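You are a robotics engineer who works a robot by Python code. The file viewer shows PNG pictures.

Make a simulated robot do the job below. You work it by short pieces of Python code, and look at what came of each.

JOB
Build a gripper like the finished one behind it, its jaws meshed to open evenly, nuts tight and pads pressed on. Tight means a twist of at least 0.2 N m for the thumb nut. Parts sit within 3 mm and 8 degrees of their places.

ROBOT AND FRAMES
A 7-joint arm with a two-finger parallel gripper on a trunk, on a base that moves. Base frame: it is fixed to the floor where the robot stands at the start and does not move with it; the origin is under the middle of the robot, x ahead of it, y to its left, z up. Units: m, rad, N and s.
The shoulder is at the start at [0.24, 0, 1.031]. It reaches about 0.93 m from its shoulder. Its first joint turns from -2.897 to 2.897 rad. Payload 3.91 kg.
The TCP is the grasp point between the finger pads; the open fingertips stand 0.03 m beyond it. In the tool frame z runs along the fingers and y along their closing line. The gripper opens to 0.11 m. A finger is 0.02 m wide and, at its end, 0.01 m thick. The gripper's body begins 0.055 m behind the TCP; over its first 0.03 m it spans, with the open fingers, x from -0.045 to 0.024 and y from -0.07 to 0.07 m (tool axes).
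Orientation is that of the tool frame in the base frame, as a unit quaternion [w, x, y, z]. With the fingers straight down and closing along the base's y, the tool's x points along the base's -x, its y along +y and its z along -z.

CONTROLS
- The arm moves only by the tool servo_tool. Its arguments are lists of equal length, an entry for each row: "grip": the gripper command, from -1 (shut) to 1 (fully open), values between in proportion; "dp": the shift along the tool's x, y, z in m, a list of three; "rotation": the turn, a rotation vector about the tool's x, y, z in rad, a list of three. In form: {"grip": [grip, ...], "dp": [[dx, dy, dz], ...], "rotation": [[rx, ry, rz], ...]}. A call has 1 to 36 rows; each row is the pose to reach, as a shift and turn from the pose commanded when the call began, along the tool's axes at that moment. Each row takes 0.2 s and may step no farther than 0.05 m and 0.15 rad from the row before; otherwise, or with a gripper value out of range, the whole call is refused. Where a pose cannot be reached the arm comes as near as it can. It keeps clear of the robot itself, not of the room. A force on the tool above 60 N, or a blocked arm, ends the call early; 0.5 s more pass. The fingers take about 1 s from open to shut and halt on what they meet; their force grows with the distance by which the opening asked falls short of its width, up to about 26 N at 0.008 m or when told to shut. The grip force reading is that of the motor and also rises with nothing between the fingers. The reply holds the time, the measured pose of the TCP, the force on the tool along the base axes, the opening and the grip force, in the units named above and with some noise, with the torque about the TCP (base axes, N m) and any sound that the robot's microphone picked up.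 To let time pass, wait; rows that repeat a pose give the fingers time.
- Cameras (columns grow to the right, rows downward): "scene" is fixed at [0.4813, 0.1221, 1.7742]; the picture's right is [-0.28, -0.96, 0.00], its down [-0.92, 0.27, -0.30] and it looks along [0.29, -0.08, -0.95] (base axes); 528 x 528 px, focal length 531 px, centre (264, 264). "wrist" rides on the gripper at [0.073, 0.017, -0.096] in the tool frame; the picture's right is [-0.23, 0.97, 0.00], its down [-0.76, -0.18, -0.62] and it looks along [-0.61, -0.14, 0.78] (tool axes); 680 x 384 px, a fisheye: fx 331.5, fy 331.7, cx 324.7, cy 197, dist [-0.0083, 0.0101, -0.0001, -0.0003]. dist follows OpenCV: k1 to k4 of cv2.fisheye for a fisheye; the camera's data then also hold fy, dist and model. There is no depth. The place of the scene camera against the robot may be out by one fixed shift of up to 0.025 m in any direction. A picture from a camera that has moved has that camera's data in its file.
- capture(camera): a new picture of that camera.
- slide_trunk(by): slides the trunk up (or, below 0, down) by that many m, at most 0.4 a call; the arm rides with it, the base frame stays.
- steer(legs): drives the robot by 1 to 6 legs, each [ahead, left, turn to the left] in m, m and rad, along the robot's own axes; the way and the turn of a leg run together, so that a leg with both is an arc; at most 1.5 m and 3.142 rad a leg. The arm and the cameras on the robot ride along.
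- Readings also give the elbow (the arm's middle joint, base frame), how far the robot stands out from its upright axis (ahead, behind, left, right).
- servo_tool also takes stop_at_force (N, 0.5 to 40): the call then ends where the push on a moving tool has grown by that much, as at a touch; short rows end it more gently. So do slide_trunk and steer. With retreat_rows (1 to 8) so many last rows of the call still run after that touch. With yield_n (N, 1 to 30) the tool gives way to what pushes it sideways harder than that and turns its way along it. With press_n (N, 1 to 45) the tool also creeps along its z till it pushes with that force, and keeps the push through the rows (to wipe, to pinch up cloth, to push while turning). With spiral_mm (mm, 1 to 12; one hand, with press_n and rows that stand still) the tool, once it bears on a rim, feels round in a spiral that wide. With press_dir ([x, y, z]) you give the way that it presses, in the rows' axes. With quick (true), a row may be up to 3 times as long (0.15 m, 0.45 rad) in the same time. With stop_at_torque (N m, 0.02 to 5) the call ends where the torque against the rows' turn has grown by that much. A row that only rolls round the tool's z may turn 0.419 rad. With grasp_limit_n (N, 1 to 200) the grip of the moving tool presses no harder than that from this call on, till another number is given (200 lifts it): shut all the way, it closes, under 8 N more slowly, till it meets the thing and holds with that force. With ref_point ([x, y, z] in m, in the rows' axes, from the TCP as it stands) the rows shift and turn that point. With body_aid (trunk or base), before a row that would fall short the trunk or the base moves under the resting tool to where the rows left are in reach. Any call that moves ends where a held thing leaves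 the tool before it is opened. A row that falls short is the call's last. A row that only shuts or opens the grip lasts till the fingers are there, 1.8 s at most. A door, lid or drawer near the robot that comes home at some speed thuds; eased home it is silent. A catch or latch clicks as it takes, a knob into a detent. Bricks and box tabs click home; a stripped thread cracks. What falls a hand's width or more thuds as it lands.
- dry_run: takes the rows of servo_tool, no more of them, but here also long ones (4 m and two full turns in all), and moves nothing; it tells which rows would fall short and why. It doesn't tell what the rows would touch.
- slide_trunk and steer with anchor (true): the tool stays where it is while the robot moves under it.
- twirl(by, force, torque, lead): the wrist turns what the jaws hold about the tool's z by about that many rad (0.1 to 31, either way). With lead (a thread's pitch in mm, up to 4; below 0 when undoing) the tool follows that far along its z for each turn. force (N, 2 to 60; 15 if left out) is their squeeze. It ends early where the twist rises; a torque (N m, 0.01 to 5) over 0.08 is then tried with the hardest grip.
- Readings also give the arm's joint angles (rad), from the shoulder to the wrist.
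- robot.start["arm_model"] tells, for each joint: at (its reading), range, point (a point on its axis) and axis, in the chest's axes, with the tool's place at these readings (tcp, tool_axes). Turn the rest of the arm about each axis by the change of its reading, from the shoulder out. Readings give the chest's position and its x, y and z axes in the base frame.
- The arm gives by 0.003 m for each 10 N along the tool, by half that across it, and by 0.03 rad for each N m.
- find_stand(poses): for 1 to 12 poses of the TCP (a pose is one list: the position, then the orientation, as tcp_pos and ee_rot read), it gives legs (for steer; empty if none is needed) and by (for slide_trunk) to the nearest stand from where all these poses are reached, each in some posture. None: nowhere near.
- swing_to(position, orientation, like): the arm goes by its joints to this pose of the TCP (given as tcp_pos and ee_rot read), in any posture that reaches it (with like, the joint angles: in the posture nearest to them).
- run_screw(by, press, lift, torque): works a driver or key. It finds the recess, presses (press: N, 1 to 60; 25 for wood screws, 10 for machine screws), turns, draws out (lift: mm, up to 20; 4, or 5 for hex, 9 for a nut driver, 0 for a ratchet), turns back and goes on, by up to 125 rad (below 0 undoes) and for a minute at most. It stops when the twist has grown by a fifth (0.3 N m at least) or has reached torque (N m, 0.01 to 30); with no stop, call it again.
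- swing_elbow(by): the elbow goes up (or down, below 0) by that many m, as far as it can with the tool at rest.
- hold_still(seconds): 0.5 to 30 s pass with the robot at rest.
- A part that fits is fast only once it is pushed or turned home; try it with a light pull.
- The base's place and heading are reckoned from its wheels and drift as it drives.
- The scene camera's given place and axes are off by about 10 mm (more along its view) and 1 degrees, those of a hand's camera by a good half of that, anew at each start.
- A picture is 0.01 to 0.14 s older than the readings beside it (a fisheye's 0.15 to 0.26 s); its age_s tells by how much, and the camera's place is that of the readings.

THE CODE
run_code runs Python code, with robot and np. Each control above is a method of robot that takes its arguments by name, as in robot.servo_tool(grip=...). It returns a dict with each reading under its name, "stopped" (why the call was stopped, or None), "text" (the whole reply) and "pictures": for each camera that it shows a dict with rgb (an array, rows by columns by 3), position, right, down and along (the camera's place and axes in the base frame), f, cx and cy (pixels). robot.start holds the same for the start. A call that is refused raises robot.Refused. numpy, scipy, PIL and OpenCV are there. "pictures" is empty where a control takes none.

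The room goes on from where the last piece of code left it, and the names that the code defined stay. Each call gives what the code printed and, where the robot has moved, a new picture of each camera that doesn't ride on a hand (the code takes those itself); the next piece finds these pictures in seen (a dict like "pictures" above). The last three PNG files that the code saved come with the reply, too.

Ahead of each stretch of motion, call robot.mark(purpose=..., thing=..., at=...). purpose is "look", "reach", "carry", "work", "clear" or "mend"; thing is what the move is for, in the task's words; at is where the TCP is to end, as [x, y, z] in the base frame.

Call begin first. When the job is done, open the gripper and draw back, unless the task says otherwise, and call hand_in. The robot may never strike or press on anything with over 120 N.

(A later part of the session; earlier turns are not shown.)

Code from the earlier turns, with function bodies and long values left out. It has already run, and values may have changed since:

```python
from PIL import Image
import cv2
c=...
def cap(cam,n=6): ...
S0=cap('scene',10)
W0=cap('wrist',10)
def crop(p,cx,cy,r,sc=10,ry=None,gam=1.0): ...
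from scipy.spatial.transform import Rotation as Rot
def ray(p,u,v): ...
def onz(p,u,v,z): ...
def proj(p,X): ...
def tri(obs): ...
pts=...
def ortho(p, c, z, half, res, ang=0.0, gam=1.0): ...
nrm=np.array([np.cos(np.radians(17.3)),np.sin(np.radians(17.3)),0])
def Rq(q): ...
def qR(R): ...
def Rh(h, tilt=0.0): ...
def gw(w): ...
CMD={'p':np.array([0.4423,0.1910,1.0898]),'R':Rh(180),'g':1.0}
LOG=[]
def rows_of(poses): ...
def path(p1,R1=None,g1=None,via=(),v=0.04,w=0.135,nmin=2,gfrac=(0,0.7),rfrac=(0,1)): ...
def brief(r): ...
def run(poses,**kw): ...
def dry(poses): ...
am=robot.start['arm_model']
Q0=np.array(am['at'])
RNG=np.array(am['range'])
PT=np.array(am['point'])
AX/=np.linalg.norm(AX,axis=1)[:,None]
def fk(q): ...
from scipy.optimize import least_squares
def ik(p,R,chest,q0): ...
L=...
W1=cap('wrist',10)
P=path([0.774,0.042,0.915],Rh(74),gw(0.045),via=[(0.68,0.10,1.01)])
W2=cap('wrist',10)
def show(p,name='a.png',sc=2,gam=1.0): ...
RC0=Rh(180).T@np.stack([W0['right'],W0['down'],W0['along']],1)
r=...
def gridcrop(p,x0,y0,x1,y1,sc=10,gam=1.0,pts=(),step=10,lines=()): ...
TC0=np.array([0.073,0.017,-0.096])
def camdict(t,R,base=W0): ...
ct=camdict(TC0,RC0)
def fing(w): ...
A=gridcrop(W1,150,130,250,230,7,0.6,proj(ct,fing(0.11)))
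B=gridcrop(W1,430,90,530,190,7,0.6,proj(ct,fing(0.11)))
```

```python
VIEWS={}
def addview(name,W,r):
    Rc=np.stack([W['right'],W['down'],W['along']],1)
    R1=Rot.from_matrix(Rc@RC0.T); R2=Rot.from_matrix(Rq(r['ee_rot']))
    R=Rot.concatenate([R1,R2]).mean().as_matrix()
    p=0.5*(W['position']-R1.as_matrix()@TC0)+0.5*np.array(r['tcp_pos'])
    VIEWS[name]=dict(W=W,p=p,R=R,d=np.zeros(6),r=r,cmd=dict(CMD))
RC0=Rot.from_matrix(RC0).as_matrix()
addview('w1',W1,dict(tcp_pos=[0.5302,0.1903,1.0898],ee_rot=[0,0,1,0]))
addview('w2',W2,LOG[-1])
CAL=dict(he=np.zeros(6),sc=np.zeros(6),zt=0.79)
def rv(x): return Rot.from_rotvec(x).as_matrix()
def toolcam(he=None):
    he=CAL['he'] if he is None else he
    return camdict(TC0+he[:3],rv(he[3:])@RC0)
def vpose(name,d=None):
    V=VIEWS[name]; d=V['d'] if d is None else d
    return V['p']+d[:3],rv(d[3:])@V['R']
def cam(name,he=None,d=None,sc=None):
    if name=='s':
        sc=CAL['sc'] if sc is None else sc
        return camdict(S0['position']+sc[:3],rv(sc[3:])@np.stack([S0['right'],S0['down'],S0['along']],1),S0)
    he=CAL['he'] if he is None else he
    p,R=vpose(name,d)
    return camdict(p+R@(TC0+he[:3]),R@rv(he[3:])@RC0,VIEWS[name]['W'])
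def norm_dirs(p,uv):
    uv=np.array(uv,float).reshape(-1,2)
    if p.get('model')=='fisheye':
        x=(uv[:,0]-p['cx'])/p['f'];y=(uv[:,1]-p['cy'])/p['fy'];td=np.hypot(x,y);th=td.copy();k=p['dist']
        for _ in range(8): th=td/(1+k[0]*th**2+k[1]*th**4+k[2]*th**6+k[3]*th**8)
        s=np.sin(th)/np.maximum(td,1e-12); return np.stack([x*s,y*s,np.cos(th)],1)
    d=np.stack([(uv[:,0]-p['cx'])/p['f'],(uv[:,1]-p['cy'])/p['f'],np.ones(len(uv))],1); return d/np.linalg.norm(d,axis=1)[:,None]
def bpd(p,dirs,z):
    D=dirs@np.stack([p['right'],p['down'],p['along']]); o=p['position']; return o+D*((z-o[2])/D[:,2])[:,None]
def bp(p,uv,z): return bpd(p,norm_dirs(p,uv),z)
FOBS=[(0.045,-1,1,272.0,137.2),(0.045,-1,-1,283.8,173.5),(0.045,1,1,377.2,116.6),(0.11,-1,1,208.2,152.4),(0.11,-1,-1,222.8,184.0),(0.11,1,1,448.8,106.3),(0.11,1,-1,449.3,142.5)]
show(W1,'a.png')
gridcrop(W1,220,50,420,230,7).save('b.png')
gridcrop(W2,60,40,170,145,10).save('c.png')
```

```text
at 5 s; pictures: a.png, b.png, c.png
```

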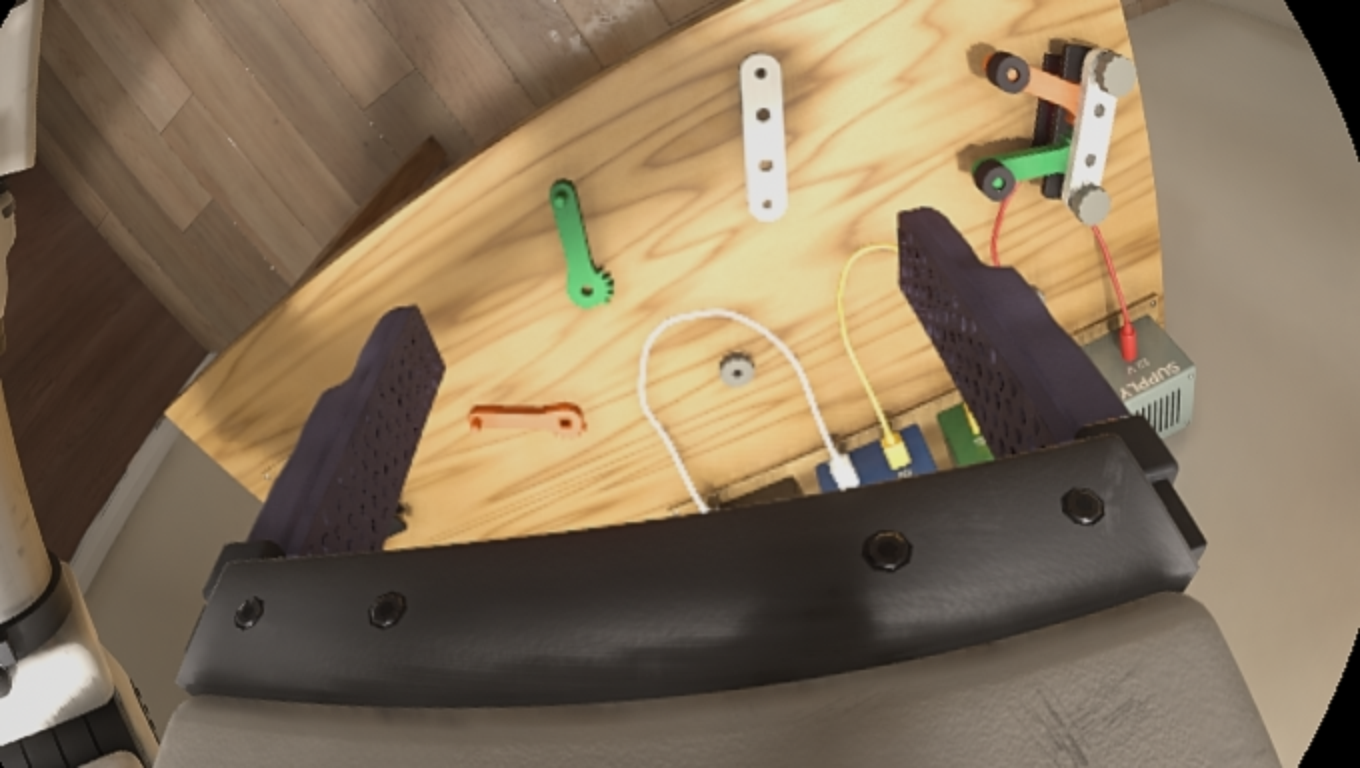

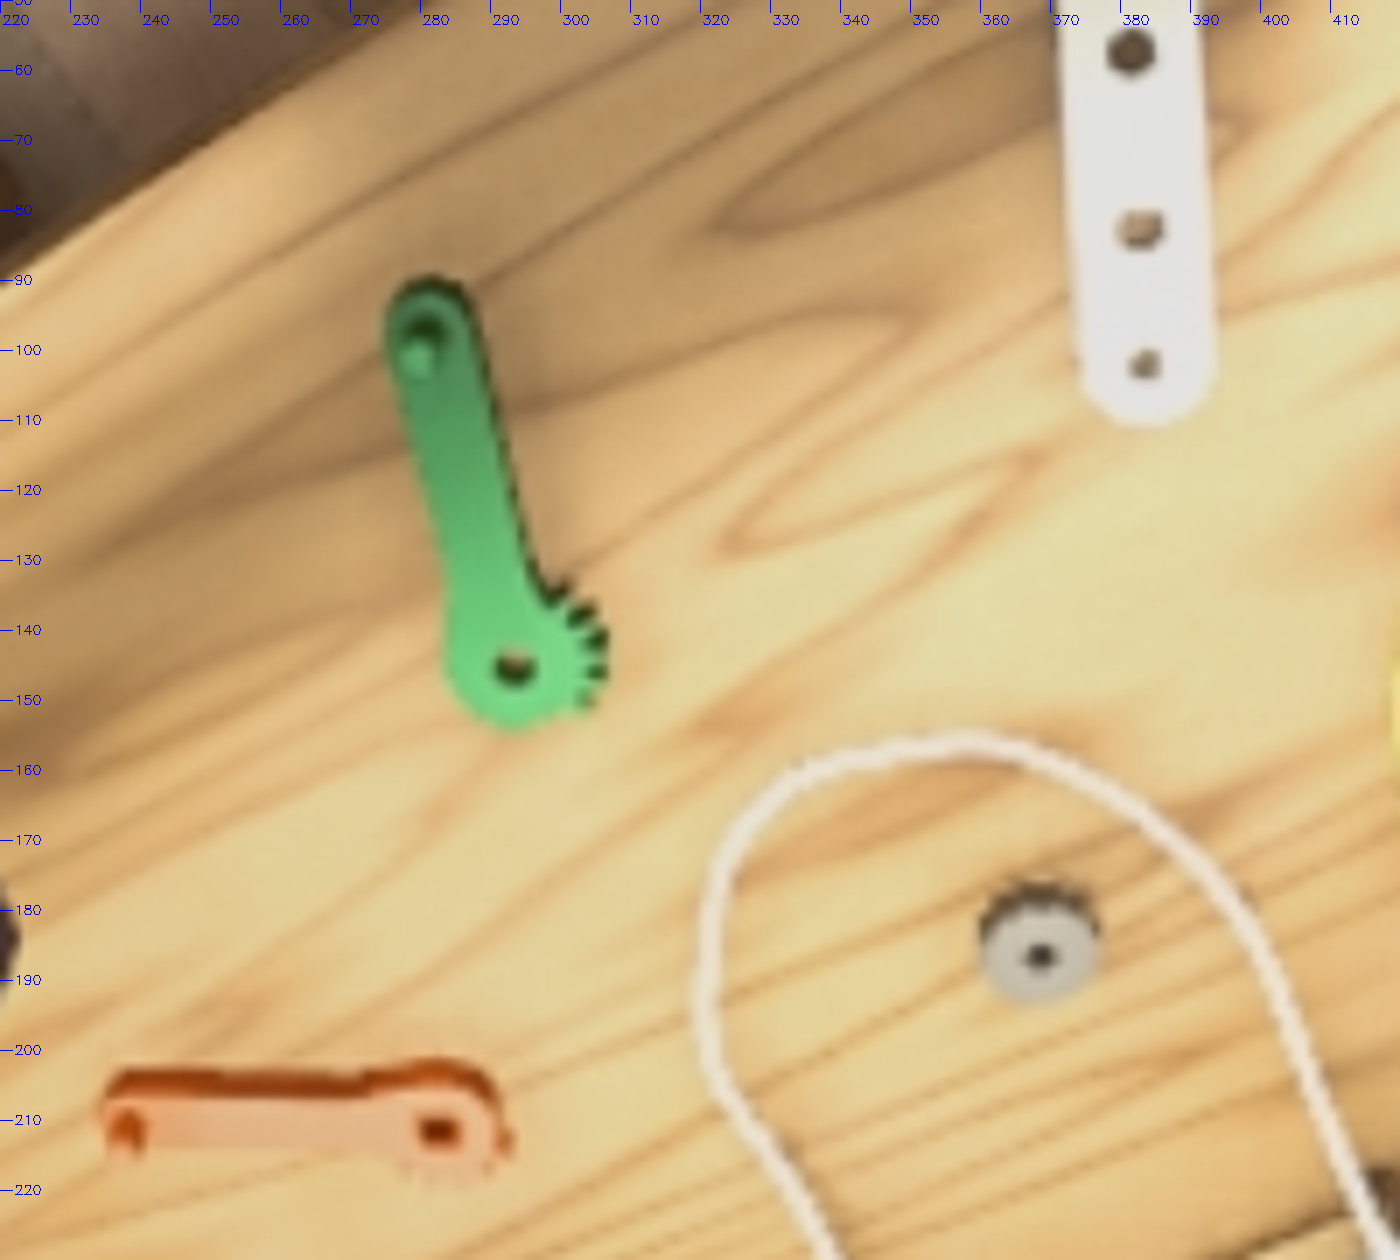

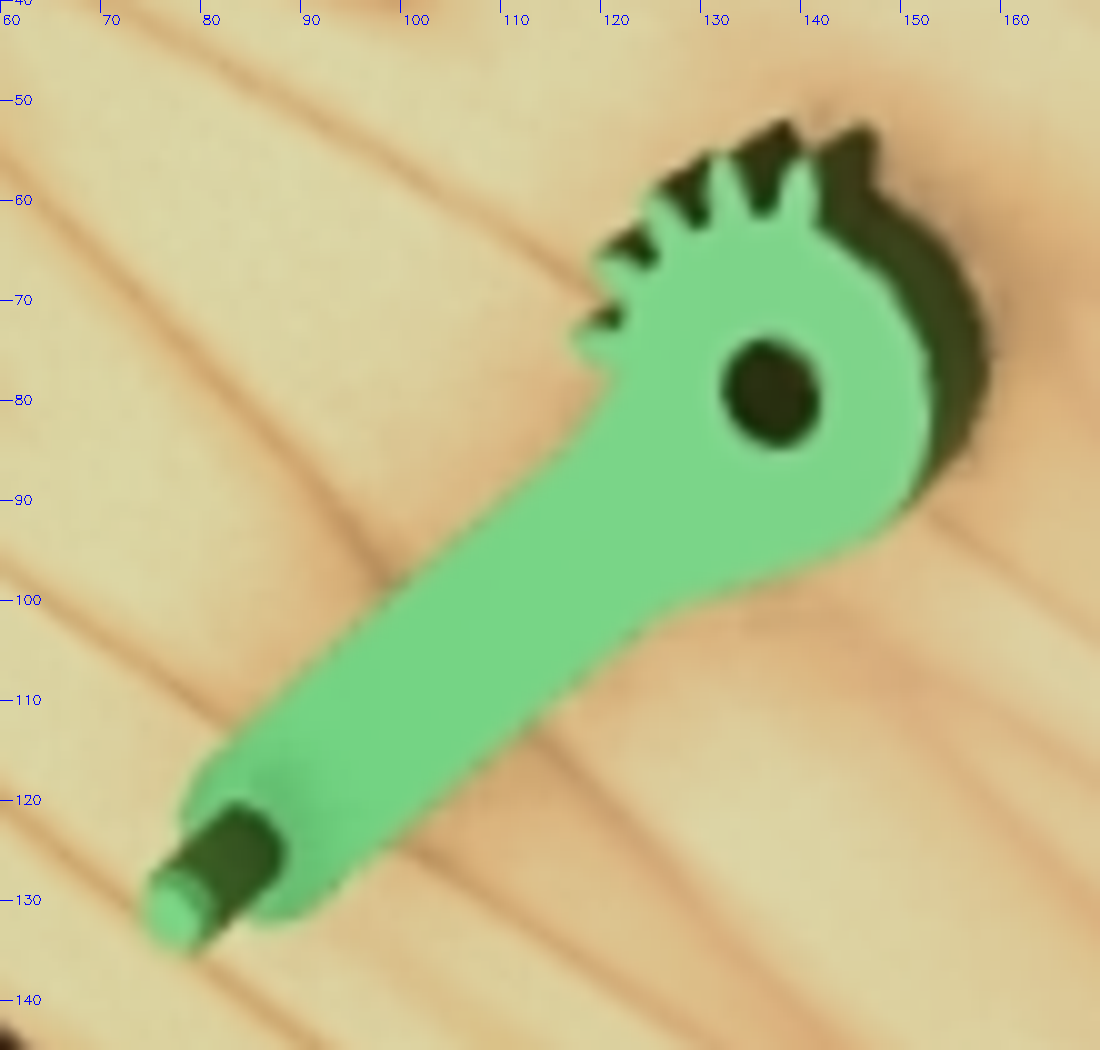

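```python
MP={'ghole':{'w1':(293.5,145.4),'w2':(137.1,79.3),'s':(235.4,328.4)},
'gpin':{'w1':(279.6,101.3),'w2':(77.3,131.6),'s':(244.2,366.6)},
'ohole':{'w1':(282.5,211.5),'w2':(303.8,51.5),'s':(245.1,265.4)},
'opin':{'w1':(237.0,214.2),'w2':(330.3,153.1),'s':(283.0,262.9)},
'nut1':{'w1':(368.5,186.6),'s':(175.9,295.6)},
'b1':{'w1':(383.6,102.2),'s':(171.4,368.1)},'b2':{'w1':(382.8,82.8),'s':(173.4,382.8)},'b3':{'w1':(381.5,57.4),'s':(176,401.9)},'b4':{'w1':(380.3,36.6),'s':(178.1,417.1)},
'pad1':{'w2':(362.8,230.0),'s':(329.2,258.1)},'cBR':{'w2':(664,159.5),'s':(321,89)},'cFR':{'w1':(82.5,206),'s':(455.7,255)}}
PM={}; XP={}; EXTRA=[]
CAL['fw']=0.0095;CAL['fz']=0.03;CAL['fy']=0.0
def trid(cams,obs):
    A=np.zeros((3,3));b=np.zeros(3)
    for v,uv in obs.items():
        c=cams[v];d=norm_dirs(c,uv)[0]@np.stack([c['right'],c['down'],c['along']]);d/=np.linalg.norm(d);o=c['position']
        w=(c['f']/((o[2]-0.8)/-d[2]))**2
        M=w*(np.eye(3)-np.outer(d,d));A+=M;b+=M@o
    return np.linalg.solve(A,b)
def bundle(verbose=True):
    names=list(VIEWS)
    x0=np.r_[CAL['he'],CAL['sc'],CAL['zt'],CAL['fw'],CAL['fz'],CAL['fy'],np.concatenate([VIEWS[n]['d'] for n in names])]
    def f(x,parts=False):
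        he,sc,zt,fw,fz,fy=x[:6],x[6:12],x[12],x[13],x[14],x[15]; D=x[16:].reshape(-1,6)
        cams={n:cam(n,he,D[i]) for i,n in enumerate(names)}; cams['s']=cam('s',sc=sc)
        pri=np.r_[he[:3]/0.004,he[3:]/0.01,sc[:3]/0.02,sc[3:]/0.02,(fw-0.0095)/0.001,(fz-0.03)/0.0005,fy/0.0005,(D/np.array([.0006]*3+[.0015]*3)).ravel()]
        tc=toolcam(he)
        fo=(proj(tc,[[sx*fw,sy*(w/2+fy),fz] for w,sy,sx,u,v in FOBS])-[o[3:] for o in FOBS]).ravel()/0.5
        mp=[]
        for k,obs in MP.items():
            X=trid(cams,obs); XP[k]=X
            for v,uv in obs.items(): mp.append((proj(cams[v],X)[0]-uv)/0.5)
        mp=np.concatenate(mp); pm=[np.zeros(0)]
        for (a,b),(da,db,L) in PM.items():
            e=(bpd(cams[a],da,zt)-bpd(cams[b],db,zt))[:,:2]
            e=np.einsum('nij,nj->ni',L,e); n=np.linalg.norm(e,axis=1)+1e-9
            pm.append((e*(np.sqrt(2*np.log1p(n*n/2))/n)[:,None]).ravel())
        ex=np.concatenate([np.zeros(0)]+[np.atleast_1d(g(cams,x)) for g in EXTRA])
        if parts: return pri,fo,mp,pm,ex
        return np.r_[pri,fo,mp,np.concatenate(pm),ex]
    s=least_squares(f,x0,x_scale=1e-3,max_nfev=15); x=s.x
    CAL.update(he=x[:6],sc=x[6:12],zt=x[12],fw=x[13],fz=x[14],fy=x[15])
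    for i,n in enumerate(names): VIEWS[n]['d']=x[16+6*i:22+6*i]
    pri,fo,mp,pm,ex=f(x,True)
    if verbose:
        sd=np.sqrt(np.diag(np.linalg.inv(s.jac.T@s.jac)))
        print('he',x[:6],'+-',sd[:6]);print('sc',x[6:12]);print('zt,fw,fz,fy',x[12:16],'+-',sd[12:16])
        print('rms fo %.2f mp %.2f'%(np.sqrt(np.mean(fo**2)),np.sqrt(np.mean(mp**2))),'pm',{k:(len(e)//2,round(float(np.sqrt(np.mean(e**2))),2)) for k,e in zip(PM,pm[1:])})
        for n in names[-6:]: print(n,(VIEWS[n]['d']*1000).round(2))
bundle()
for k,v in XP.items(): print(k,v)
c=(0.75,0.1)
ims=[ortho(cam(n),c,CAL['zt'],0.35,0.001) for n in('s','w1','w2')]
Image.fromarray(np.hstack(ims)).save('a.png')
```

```text
Traceback (most recent call last):
  File "code10", line 48, in <module>
    bundle()
    ~~~~~~^^
  File "code10", line 44, in bundle
    sd=np.sqrt(np.diag(np.linalg.inv(s.jac.T@s.jac)))
                       ~~~~~~~~~~~~~^^^^^^^^^^^^^^^
numpy.linalg.LinAlgError: Singular matrix
at 5 s; pictures: none, as the robot has not moved
```

```python
EXTRA=[lambda cams,x:(XP['cBR'][2]-x[12])/0.002,lambda cams,x:(XP['cFR'][2]-x[12])/0.002]
bundle()
for k,v in XP.items(): print(k,v)
def woodmask(name):
    W=S0 if name=='s' else VIEWS[name]['W']
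    im=cv2.GaussianBlur(W['rgb'],(0,0),0.7); h=cv2.cvtColor(im,cv2.COLOR_RGB2HSV).astype(float)
    m=(h[...,0]>=14)&(h[...,0]<=31)&(h[...,1]>50)&(h[...,1]<175)&(h[...,2]>85)
    return cv2.erode(m.astype(np.uint8),np.ones((5,5),np.uint8),borderValue=0)
tang=np.array([-nrm[1],nrm[0],0])
def tablemask(X):
    a=(X-XP['cBR'])@nrm; b=(X-XP['cBR'])@tang
    m=(a<-0.008)&(a>-0.445)&(b>0.008)&(b<0.85)
    m&=~((a<-0.265)&(a>-0.385)&(b>0.02)&(b<0.2))
    m&=~((a>-0.135)&(b>0.35))
    return m
def match(a,b,sig=0.25):
    ca,cb=cam(a),cam(b); zt=CAL['zt']
    px=max((c['position'][2]-zt)*(1.05 if c['f']>400 else 1.35)/c['f'] for c in(ca,cb)); res=px*0.6
    low=min((ca,cb),key=lambda c:c['position'][2]); hh=low['position'][2]-zt
    ctr=bp(low,[(325,130)],zt)[0]; half=min(0.5,hh*1.8); n=int(2*half/res)
    g=(np.arange(n)-n/2)*res; GX,GY=np.meshgrid(g+ctr[0],g+ctr[1]); X=np.stack([GX.ravel(),GY.ravel(),np.full(n*n,zt)],1)
    M=tablemask(X).reshape(n,n); I=[]
    for nm,c in((a,ca),(b,cb)):
        uv=(proj(c,X).reshape(n,n,2)-0.5).astype(np.float32)
        own=(c['position'][2]-zt)*(1.05 if c['f']>400 else 1.35)/c['f']
        src=np.log(c['f32'][...,1:].mean(2)+5).astype(np.float32)
        if px/own>1.5: src=cv2.GaussianBlur(src,(0,0),0.3*px/own)
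        I.append(cv2.remap(src,uv[...,0],uv[...,1],cv2.INTER_CUBIC))
        M&=cv2.remap(woodmask(nm),uv[...,0],uv[...,1],cv2.INTER_NEAREST)>0
        M&=(np.linalg.norm(X-c['position'],axis=1)<2.1*(c['position'][2]-zt)).reshape(n,n)
    Mf=M.astype(np.float32)
    def nb(x,s): return cv2.GaussianBlur(x*Mf,(0,0),s)/(cv2.GaussianBlur(Mf,(0,0),s)+1e-4)
    I=[nb(x,1.2)-nb(x,4) for x in I]; M=cv2.erode(M.astype(np.uint8),np.ones((5,5),np.uint8))>0
    r=14;S=7;out=[]
    for y in range(r+S,n-r-S-1,20):
        for x in range(r+S,n-r-S-1,20):
            if M[y-r:y+r+1,x-r:x+r+1].mean()<0.97: continue
            T=I[0][y-r:y+r+1,x-r:x+r+1]; T=(T-T.mean()); 
            if T.std()<0.002: continue
            T=T/T.std(); gy,gx=np.gradient(T); J=np.stack([gx.ravel(),gy.ravel()],1); H=J.T@J/len(J); d=np.zeros(2)
            Hr=H+np.eye(2)*0.03*np.trace(H)
            for it in range(25):
                Q=cv2.getRectSubPix(I[1],(2*r+1,2*r+1),(float(x+d[0]),float(y+d[1]))); Q=(Q-Q.mean())/(Q.std()+1e-9)
                d+=np.linalg.solve(Hr,J.T@(T-Q).ravel()/len(J))
                if np.abs(d).max()>S: break
            cc=(T*Q).mean()
            if cc<0.8 or np.abs(d).max()>S: continue
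            qy,qx=np.gradient(Q); Hc=J.T@np.stack([qx.ravel(),qy.ravel()],1); Hc=(Hc+Hc.T)/2
            ev,U=np.linalg.eigh(Hc); w=np.clip(ev/ev[1]-0.04,0,1)
            out.append(((GX[y,x],GY[y,x],zt),(GX[y,x]+d[0]*res,GY[y,x]+d[1]*res,zt),(U*np.sqrt(w)).T/(sig*px)))
    if len(out)>=5:
        PM[(a,b)]=(norm_dirs(ca,proj(ca,[o[0] for o in out])),norm_dirs(cb,proj(cb,[o[1] for o in out])),np.array([o[2] for o in out]))
    return len(out)
for it in range(3):
    print([match(*p) for p in [('s','w1'),('s','w2'),('w1','w2')]]); bundle(it==2)
for k,v in XP.items(): print(k,v)
ims=[ortho(cam(n),(0.75,0.1),CAL['zt'],0.3,0.001) for n in('s','w1','w2')]
Image.fromarray(np.hstack(ims)).save('a.png')
```

```text
he [ 0.0009 -0.0026 -0.0028 -0.0002 -0.0106 -0.0138] +- [0.0008 0.0004 0.0008 0.0023 0.0052 0.002 ]
sc [ 0.0076 -0.0024 -0.0237 -0.0035  0.0045  0.009 ]
zt,fw,fz,fy [0.799  0.0097 0.03   0.001 ] +- [0.0035 0.0001 0.0005 0.0002]
rms fo 0.97 mp 0.21 pm {}
w1 [ 0.02  0.01  0.13 -0.03 -0.29 -0.22]
w2 [-0.02 -0.   -0.11 -0.03 -0.06  0.19]
ghole [0.6644 0.1181 0.8084]
gpin [0.5943 0.121  0.8202]
ohole [0.7735 0.07   0.8084]
opin [0.7557 0.0018 0.8188]
nut1 [0.7515 0.206  0.8119]
b1 [0.6279 0.2438 0.8073]
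b2 [0.6025 0.2465 0.8058]
b3 [0.5699 0.2495 0.8063]
b4 [0.5444 0.2521 0.8059]
pad1 [ 0.743  -0.0834  0.8124]
cBR [ 1.1045 -0.185   0.7985]
cFR [ 0.6874 -0.3178  0.7995]
[112, 107, 78]
[116, 109, 76]
[116, 109, 76]
he [ 0.0005 -0.003  -0.003  -0.0025 -0.0078 -0.0147] +- [0.0004 0.0003 0.0008 0.0013 0.0015 0.0019]
sc [ 0.0099 -0.0032 -0.0232 -0.002   0.0067  0.008 ]
zt,fw,fz,fy [0.798  0.0097 0.03   0.001 ] +- [0.001  0.0001 0.0005 0.0002]
rms fo 0.96 mp 0.29 pm {('s', 'w1'): (116, 0.33), ('s', 'w2'): (109, 0.12), ('w1', 'w2'): (76, 0.24)}
w1 [ 0.17 -0.18  0.48 -0.17 -0.9  -0.79]
w2 [-0.18  0.18 -0.46  0.57 -0.49  0.66]
ghole [0.6644 0.1184 0.8079]
gpin [0.5944 0.1212 0.8196]
ohole [0.7734 0.0703 0.8078]
opin [0.7557 0.002  0.818 ]
nut1 [0.7522 0.2064 0.8106]
b1 [0.6285 0.2444 0.8054]
b2 [0.6031 0.2471 0.8036]
b3 [0.5704 0.2503 0.8037]
b4 [0.5449 0.2529 0.8027]
pad1 [ 0.7431 -0.0833  0.8114]
cBR [ 1.1044 -0.1841  0.7987]
cFR [ 0.6873 -0.3178  0.7981]
at 5 s; pictures: a.png
```

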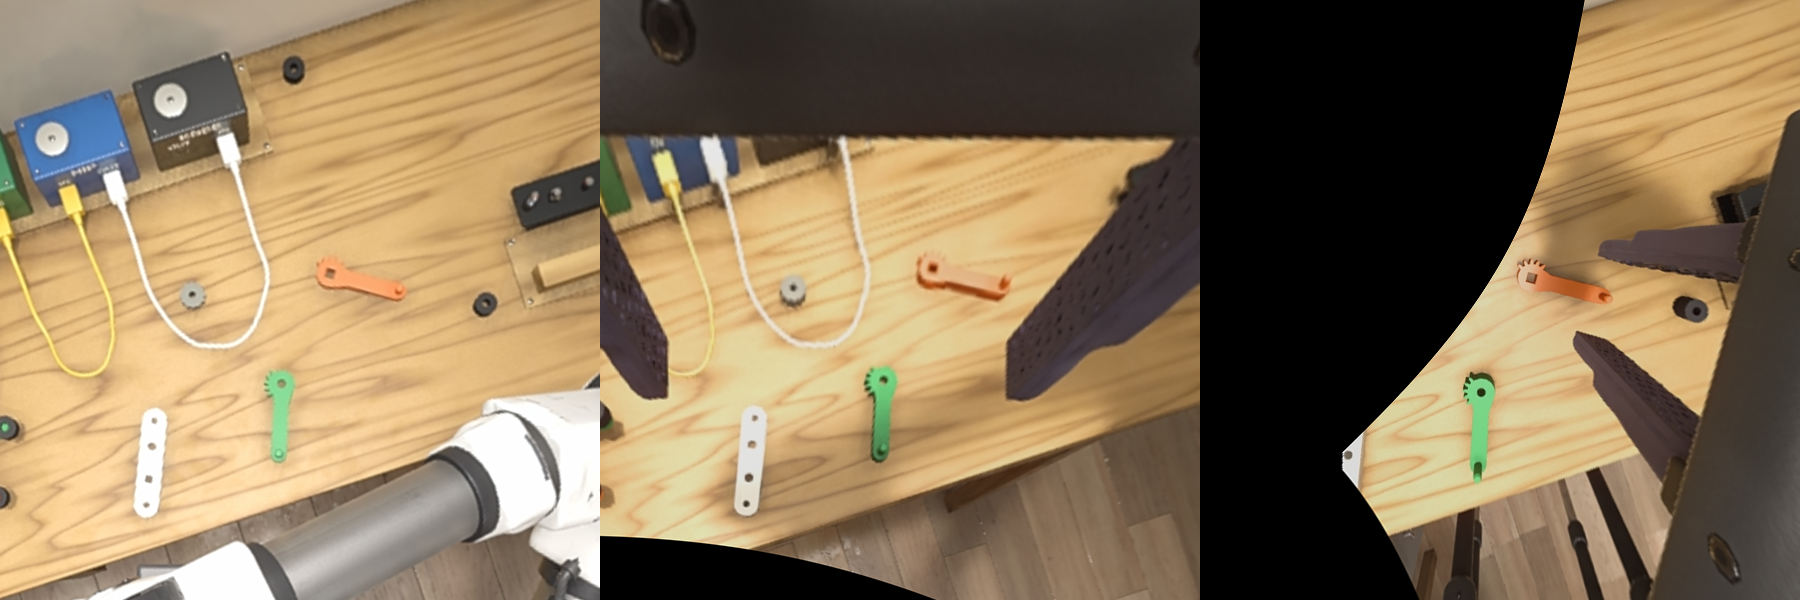

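```python
def orth(name,c,z,half,res,ang,gam=1.0,grid=0.01,circles=()):
    cc=cam(name) if isinstance(name,str) else name
    im=np.ascontiguousarray(ortho(cc,c,z,half,res,np.radians(ang),gam)); n=im.shape[0]; o=(n-1)/2
    k=int(half/grid)
    for i in range(-k,k+1):
        for j in range(-k,k+1):
            cv2.drawMarker(im,(int(round(o+i*grid/res)),int(round(o+j*grid/res))),(0,0,255),cv2.MARKER_CROSS,12 if i==0 or j==0 else 5,1)
    for (a,b,r) in circles: cv2.circle(im,(int(round(o-b/res)),int(round(o-a/res))),int(round(r/res)),(0,255,255),1,cv2.LINE_AA)
    return im
def u(h): return np.array([np.cos(np.radians(h)),np.sin(np.radians(h)),0])
def head(v): return np.degrees(np.arctan2(v[1],v[0]))
ho=head(XP['ohole']-XP['opin']);hg=head(XP['ghole']-XP['gpin']);print(ho,hg)
Image.fromarray(np.hstack([orth('w2',XP['ohole']-0.03*u(ho),0.8078,0.055,0.0001,ho)[:,250:-250],orth('w2',XP['ghole']-0.03*u(hg),0.8078,0.055,0.0001,hg)[:,250:-250]])).save('a.png')
cs=cam('s')
for k,(uu,vv,z) in pts.items(): print(k,bp(cs,[(uu/3,vv/3)],z+0.008))
Image.fromarray(np.hstack([orth('s',(0.59,0.43),0.835,0.07,0.0002,80),orth('w1',(0.59,0.43),0.835,0.07,0.0002,80)])).save('b.png')
```

```text
75.48902918467118 -2.288700846623638
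pad2 [[0.9761 0.1065 0.808 ]]
pad1 [[ 0.7439 -0.0836  0.808 ]]
nut1 [[0.7528 0.2067 0.808 ]]
nut2 [[0.7361 0.4378 0.808 ]]
ohole [[0.7747 0.0703 0.805 ]]
opin [[0.7553 0.0028 0.818 ]]
ghole [[0.6656 0.1185 0.805 ]]
gpin [[0.5942 0.121  0.818 ]]
cornerBR [[ 1.1037 -0.1849  0.798 ]]
cornerFR [[ 0.687  -0.3179  0.798 ]]
cornerFL [[0.4291 0.4754 0.798 ]]
back1 [[0.9938 0.1635 0.798 ]]
studL [[ 0.8353 -0.1214  0.848 ]]
sq [[ 0.843 -0.145  0.838]]
rd [[ 0.8526 -0.176   0.838 ]]
studR [[ 0.8604 -0.2012  0.848 ]]
blk1 [[ 0.779  -0.1325  0.818 ]]
blk2 [[ 0.7575 -0.1403  0.818 ]]
blk3 [[ 0.79   -0.2335  0.818 ]]
blk4 [[ 0.8112 -0.2264  0.818 ]]
at 5 s; pictures: a.png, b.png
```

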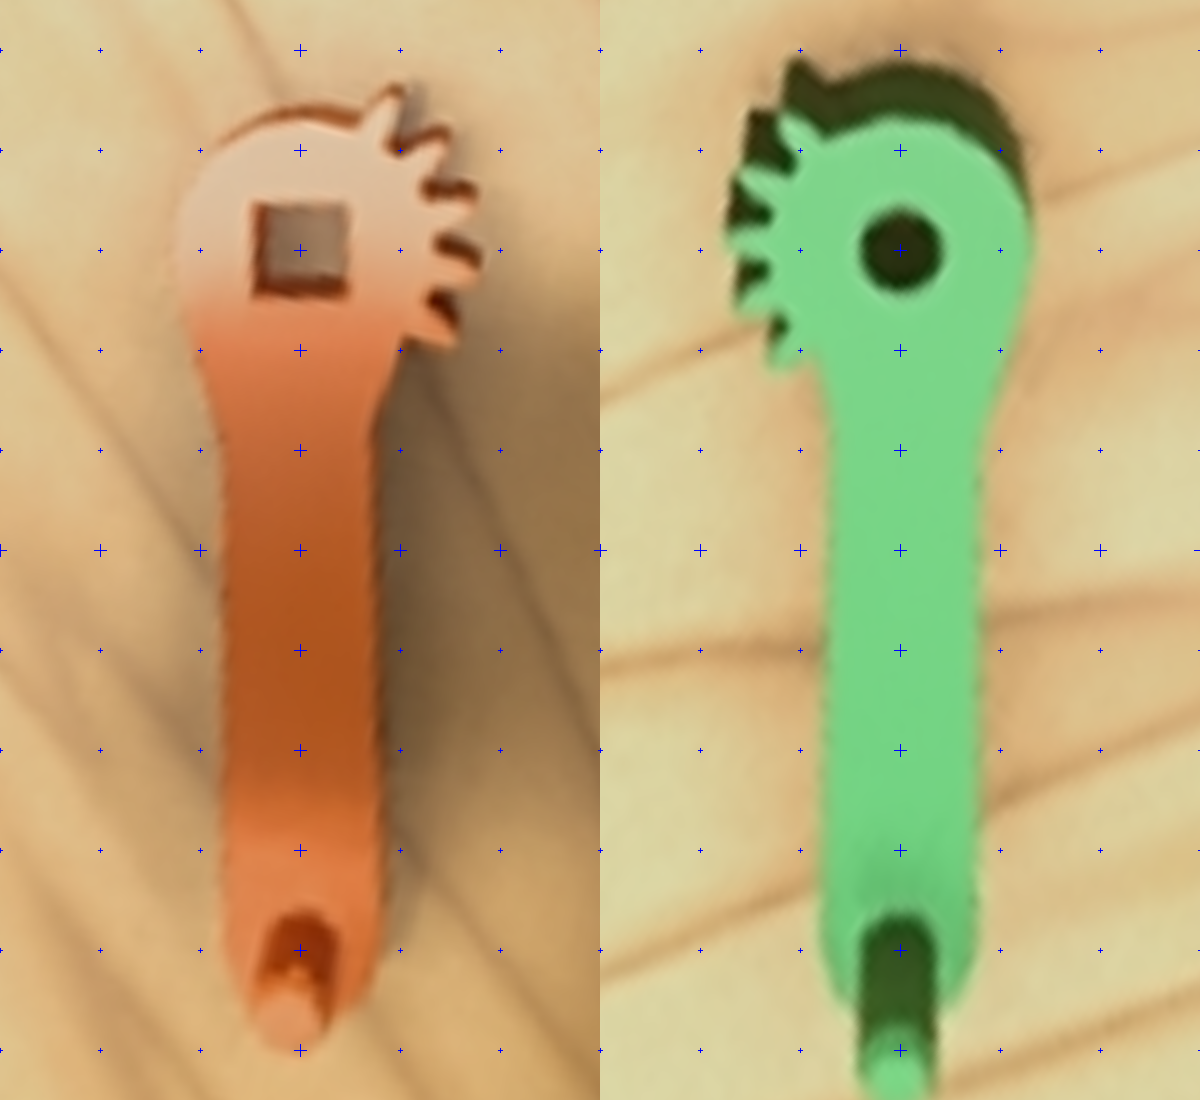

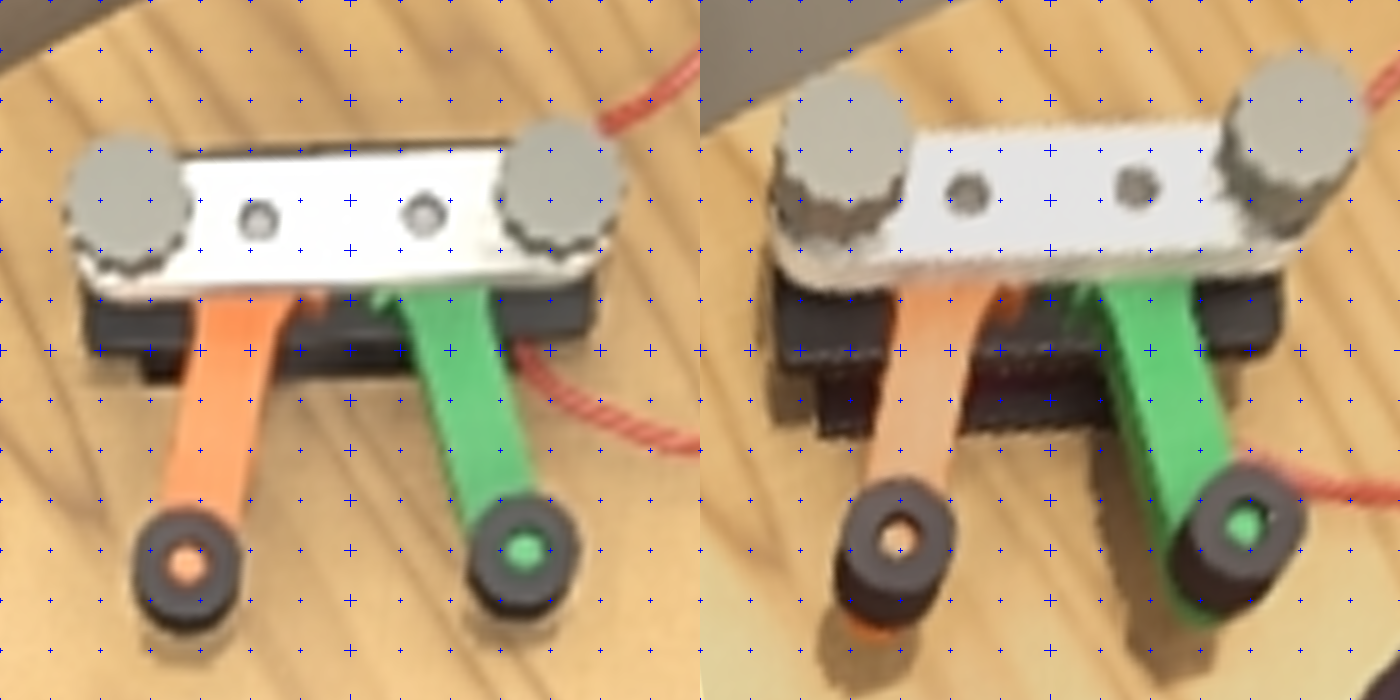

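```python
def look(name,r=None,pairs=None,fit=True,n=10,verbose=True):
    W=cap('wrist',n); addview(name,W,r or LOG[-1])
    if fit:
        for it in range(2):
            m=[match(a,name) for a in (pairs or ['s'])]; bundle(it==1 and verbose)
        print('matches',m)
    return W
g=XP['ohole']-0.031*u(ho)
robot.mark(purpose='reach',thing='orange jaw',at=[g[0],g[1],0.8305])
run(path([g[0],g[1],0.846],Rh(ho),gw(0.034),v=0.025))
W3=look('w3',pairs=['s','w1','w2'])
print(XP['ohole'],XP['opin'])
tc=toolcam()
gridcrop(W3,230,20,430,220,6,0.7,np.r_[proj(tc,fing(0.036)),proj(cam('w3'),[XP['ohole'],XP['opin']])]).save('a.png')
```

```text
t 6.4 tcp [0.7636, 0.0415, 0.8465] head 75.46 z [-0.0032 -0.0024 -1.    ] F [0.7, -0.7, -1.1] M [0.02, -0.01, -0.02] w 0.0341 gf 0.1 
 q [0.922, 1.728, -1.616, 2.033, -1.449, 1.464, -0.216] elbow [0.5728, -0.262, 1.087] chest [0.2284, -0.0006, 1.0317] stopped None
 >> joints allow a turn about the tool's z of: [3.316, -2.793]
he [ 0.0005 -0.0029 -0.0028 -0.0017 -0.0079 -0.0146] +- [0.0004 0.0002 0.0008 0.001  0.0011 0.0018]
sc [ 0.0099 -0.0015 -0.0252 -0.0037  0.0066  0.0092]
zt,fw,fz,fy [0.799  0.0097 0.03   0.0009] +- [0.0009 0.0001 0.0005 0.0002]
rms fo 0.97 mp 0.29 pm {('s', 'w1'): (116, 0.33), ('s', 'w2'): (109, 0.12), ('w1', 'w2'): (76, 0.24), ('s', 'w3'): (60, 0.12), ('w1', 'w3'): (58, 0.18), ('w2', 'w3'): (368, 0.16)}
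w1 [ 0.25 -0.1   0.42 -0.11 -0.71  0.37]
w2 [-0.94  0.78  0.03  0.23 -1.36  2.35]
w3 [ 0.69 -0.67 -0.43  0.14  1.1  -2.7 ]
matches [60, 58, 368]
[0.7727 0.0709 0.8088] [0.7552 0.0027 0.8189]
at 7 s; pictures: scene, a.png
```

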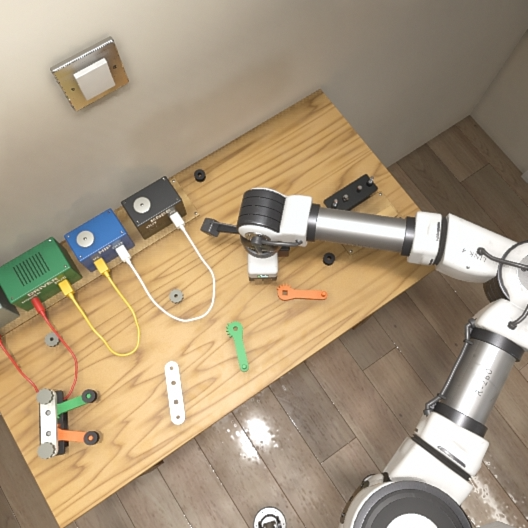

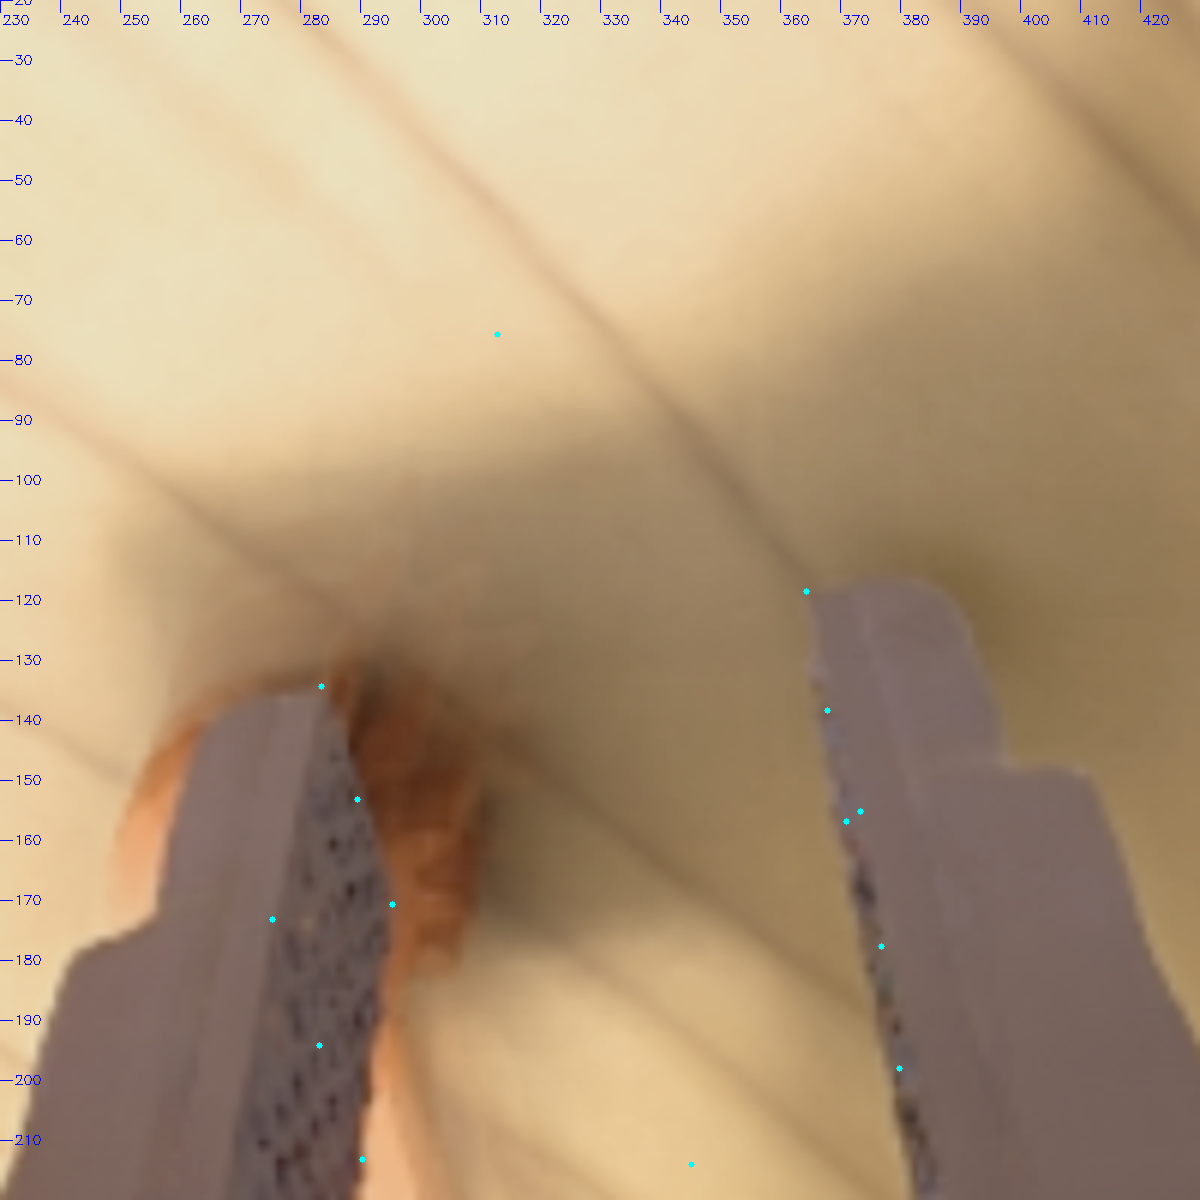

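```python
S1=cap('scene',4); W3b=cap('wrist',10); S2=cap('scene',4)
print(np.abs(S1['f32']-S2['f32']).max(), W3b['sd'])
show(W3b,'a.png')
gridcrop(S2,260,250,350,320,14).save('b.png')
d=np.abs(S2['f32']-S0['f32']).max(2); Image.fromarray(np.clip(d*3,0,255).astype(np.uint8)).resize((1056,1056)).save('c.png')
```

```text
2.75 4.542756495551727
at 7 s; pictures: a.png, b.png, c.png
```

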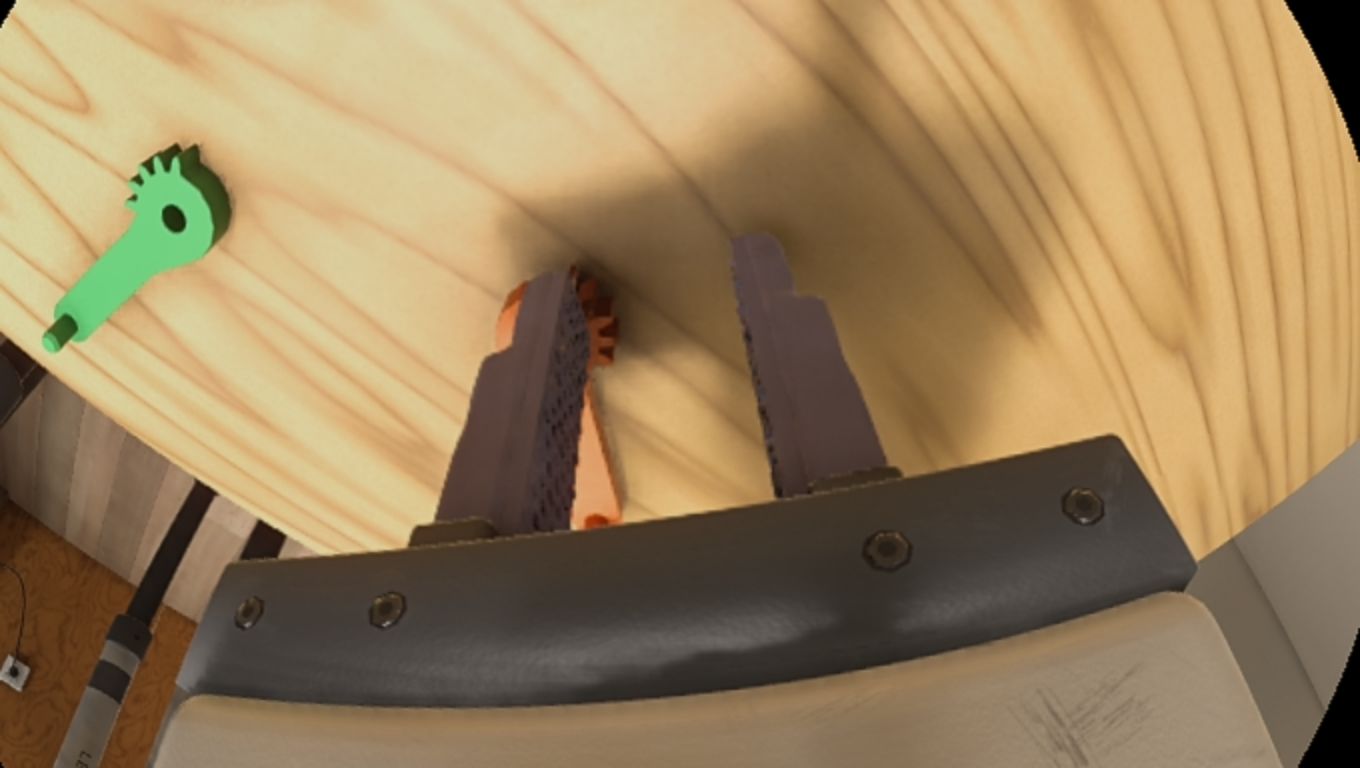

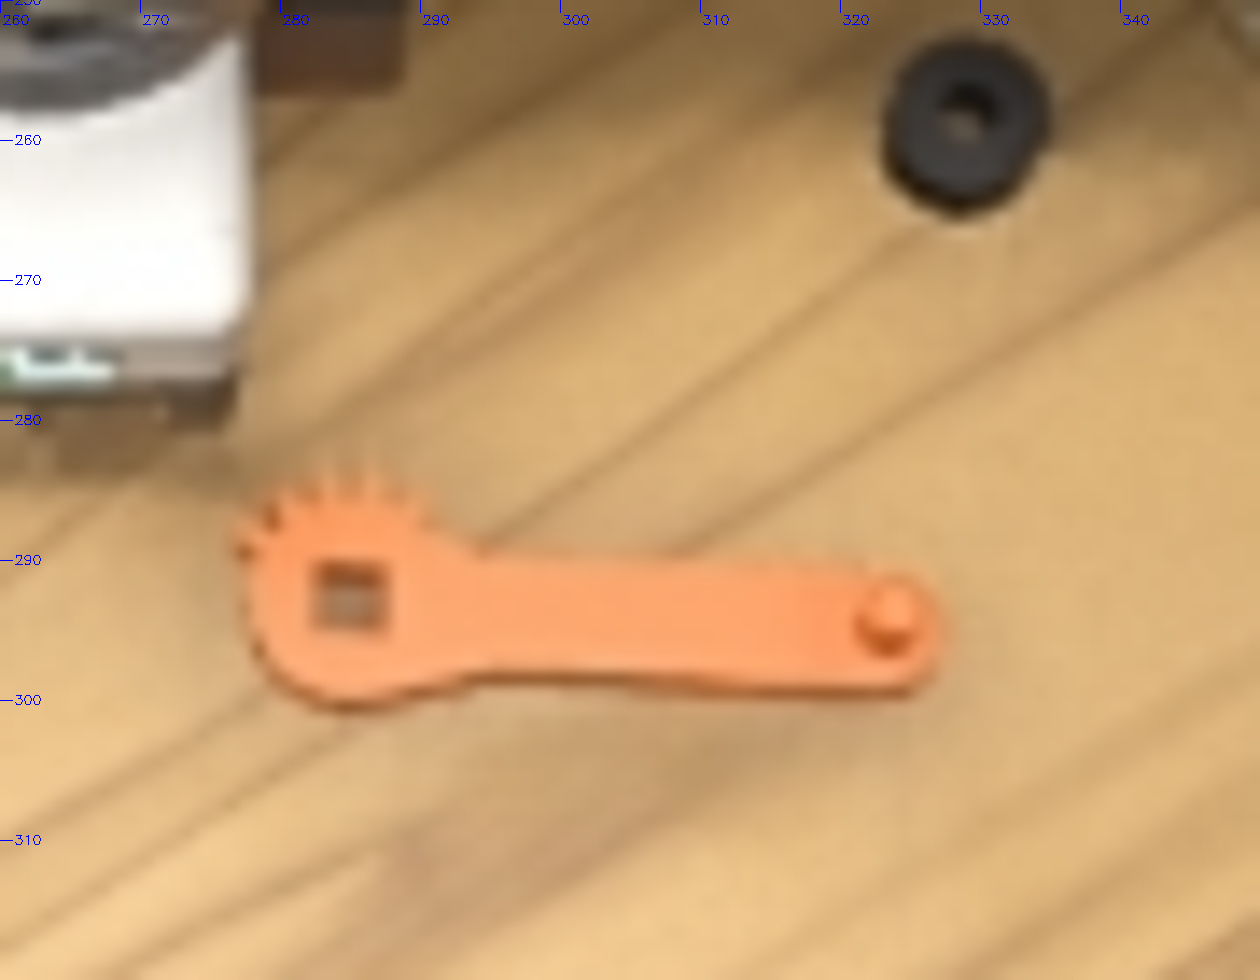

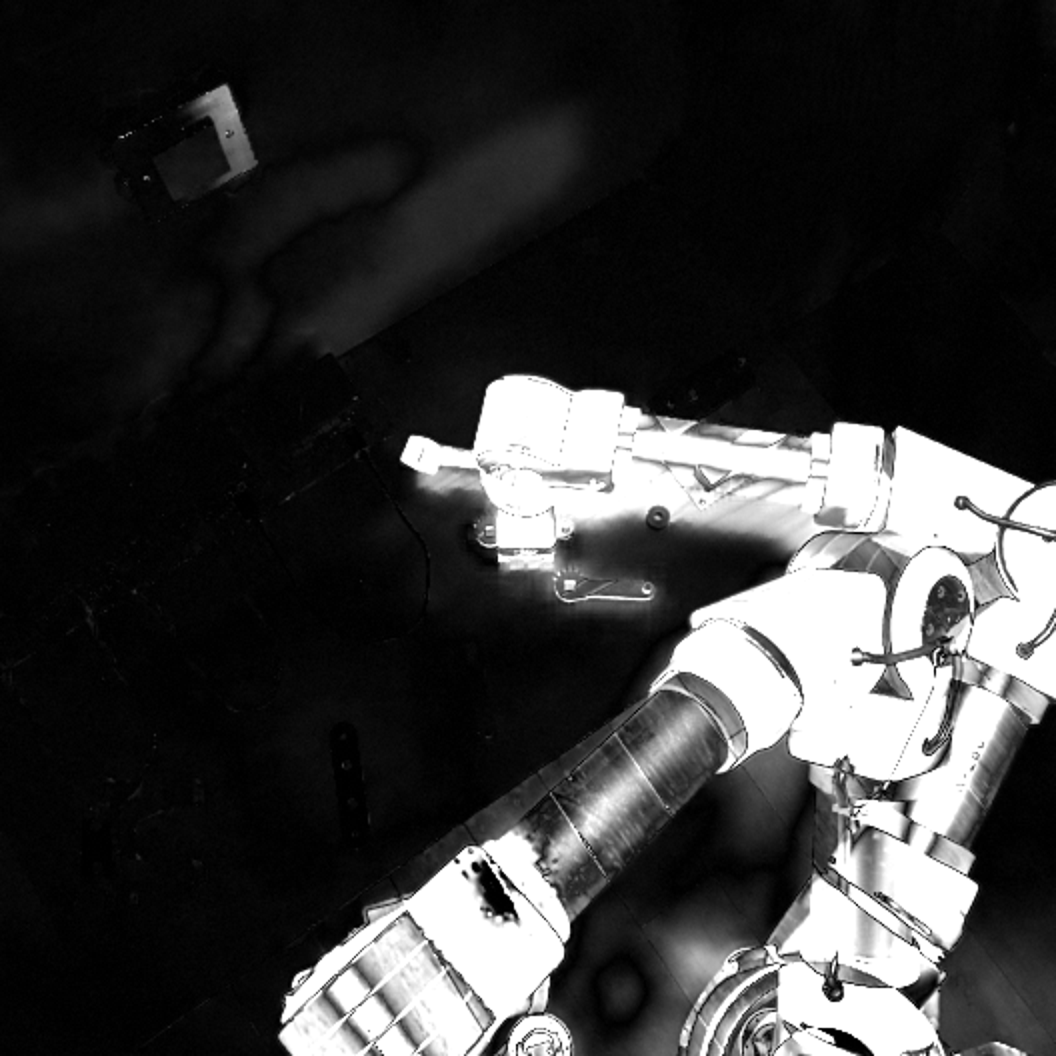

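```python
VIEWS['w3']['W']=W3b
for a in ['s','w1','w2']: match(a,'w3')
bundle()
cs=cam('s'); zt=CAL['zt']
oh=bp(cs,[(285.0,292.6)],zt+0.01)[0]; op=bp(cs,[(323.5,293.0)],zt+0.021)[0]; ho=head(oh-op); print(oh,op,ho,np.linalg.norm((oh-op)[:2]))
g=oh-0.031*u(ho)
robot.mark(purpose='reach',thing='orange jaw',at=[g[0],g[1],0.831])
mid=(CMD['p']+g)/2; mid[2]=0.853
run(path([g[0],g[1],0.845],Rh(ho),via=[mid],v=0.03))
print(CMD['p'])
W4=look('w4',pairs=['s','w2','w3'])
tc=toolcam()
gridcrop(W4,230,20,430,220,6,0.7,np.r_[proj(tc,fing(0.036)),proj(cam('w4'),[oh,op])]).save('a.png')
```

```text
he [ 0.0005 -0.003  -0.0028 -0.0018 -0.0078 -0.0147] +- [0.0004 0.0002 0.0008 0.001  0.0011 0.0018]
sc [ 0.0099 -0.0018 -0.0252 -0.0035  0.0065  0.0093]
zt,fw,fz,fy [0.7991 0.0097 0.03   0.0009] +- [0.0009 0.0001 0.0005 0.0002]
rms fo 0.97 mp 0.29 pm {('s', 'w1'): (116, 0.33), ('s', 'w2'): (109, 0.12), ('w1', 'w2'): (76, 0.24), ('s', 'w3'): (60, 0.12), ('w1', 'w3'): (58, 0.18), ('w2', 'w3'): (366, 0.12)}
w1 [ 0.27 -0.11  0.45 -0.16 -0.85  0.39]
w2 [-0.87  0.83  0.07  0.22 -1.21  2.4 ]
w3 [ 0.59 -0.73 -0.5   0.26  0.87 -2.75]
[0.7032 0.0148 0.8091] [ 0.681  -0.0504  0.8201] 71.22302088001733 0.06888357668740255
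t 7.8 tcp [0.6912, -0.0157, 0.8452] head 71.04 z [-0.0023  0.0033 -1.    ] F [0.4, 0.4, -0.6] M [0.04, 0.02, 0.0] w 0.0341 gf 0.1 
 q [1.187, 1.742, -1.593, 2.283, -1.454, 1.438, -0.155] elbow [0.4933, -0.3147, 1.0919] chest [0.2284, -0.0007, 1.0317] stopped None
 >> joints allow a turn about the tool's z of: [3.142, -2.793]
[ 0.6932 -0.0146  0.845 ]
he [ 0.001  -0.0031 -0.0036 -0.0036 -0.008  -0.0139] +- [0.0004 0.0002 0.0008 0.0009 0.001  0.0018]
sc [ 0.007  -0.0029 -0.0238 -0.0022  0.0047  0.0072]
zt,fw,fz,fy [0.7994 0.0097 0.0301 0.0012] +- [0.0008 0.0001 0.0005 0.0002]
rms fo 0.95 mp 0.29 pm {('s', 'w1'): (116, 0.33), ('s', 'w2'): (109, 0.12), ('w1', 'w2'): (76, 0.23), ('s', 'w3'): (60, 0.12), ('w1', 'w3'): (58, 0.18), ('w2', 'w3'): (366, 0.12), ('s', 'w4'): (29, 0.19), ('w2', 'w4'): (166, 0.22), ('w3', 'w4'): (370, 0.33)}
w1 [-0.43 -0.26  0.64 -1.08 -0.95 -0.54]
w2 [-1.85 -0.11  0.02  0.81  0.22  1.04]
w3 [-0.38 -1.66 -0.7   0.84  2.38 -4.16]
w4 [ 2.65  2.03  0.06 -1.53 -4.35  2.87]
matches [29, 166, 370]
at 8 s; pictures: scene, a.png
```

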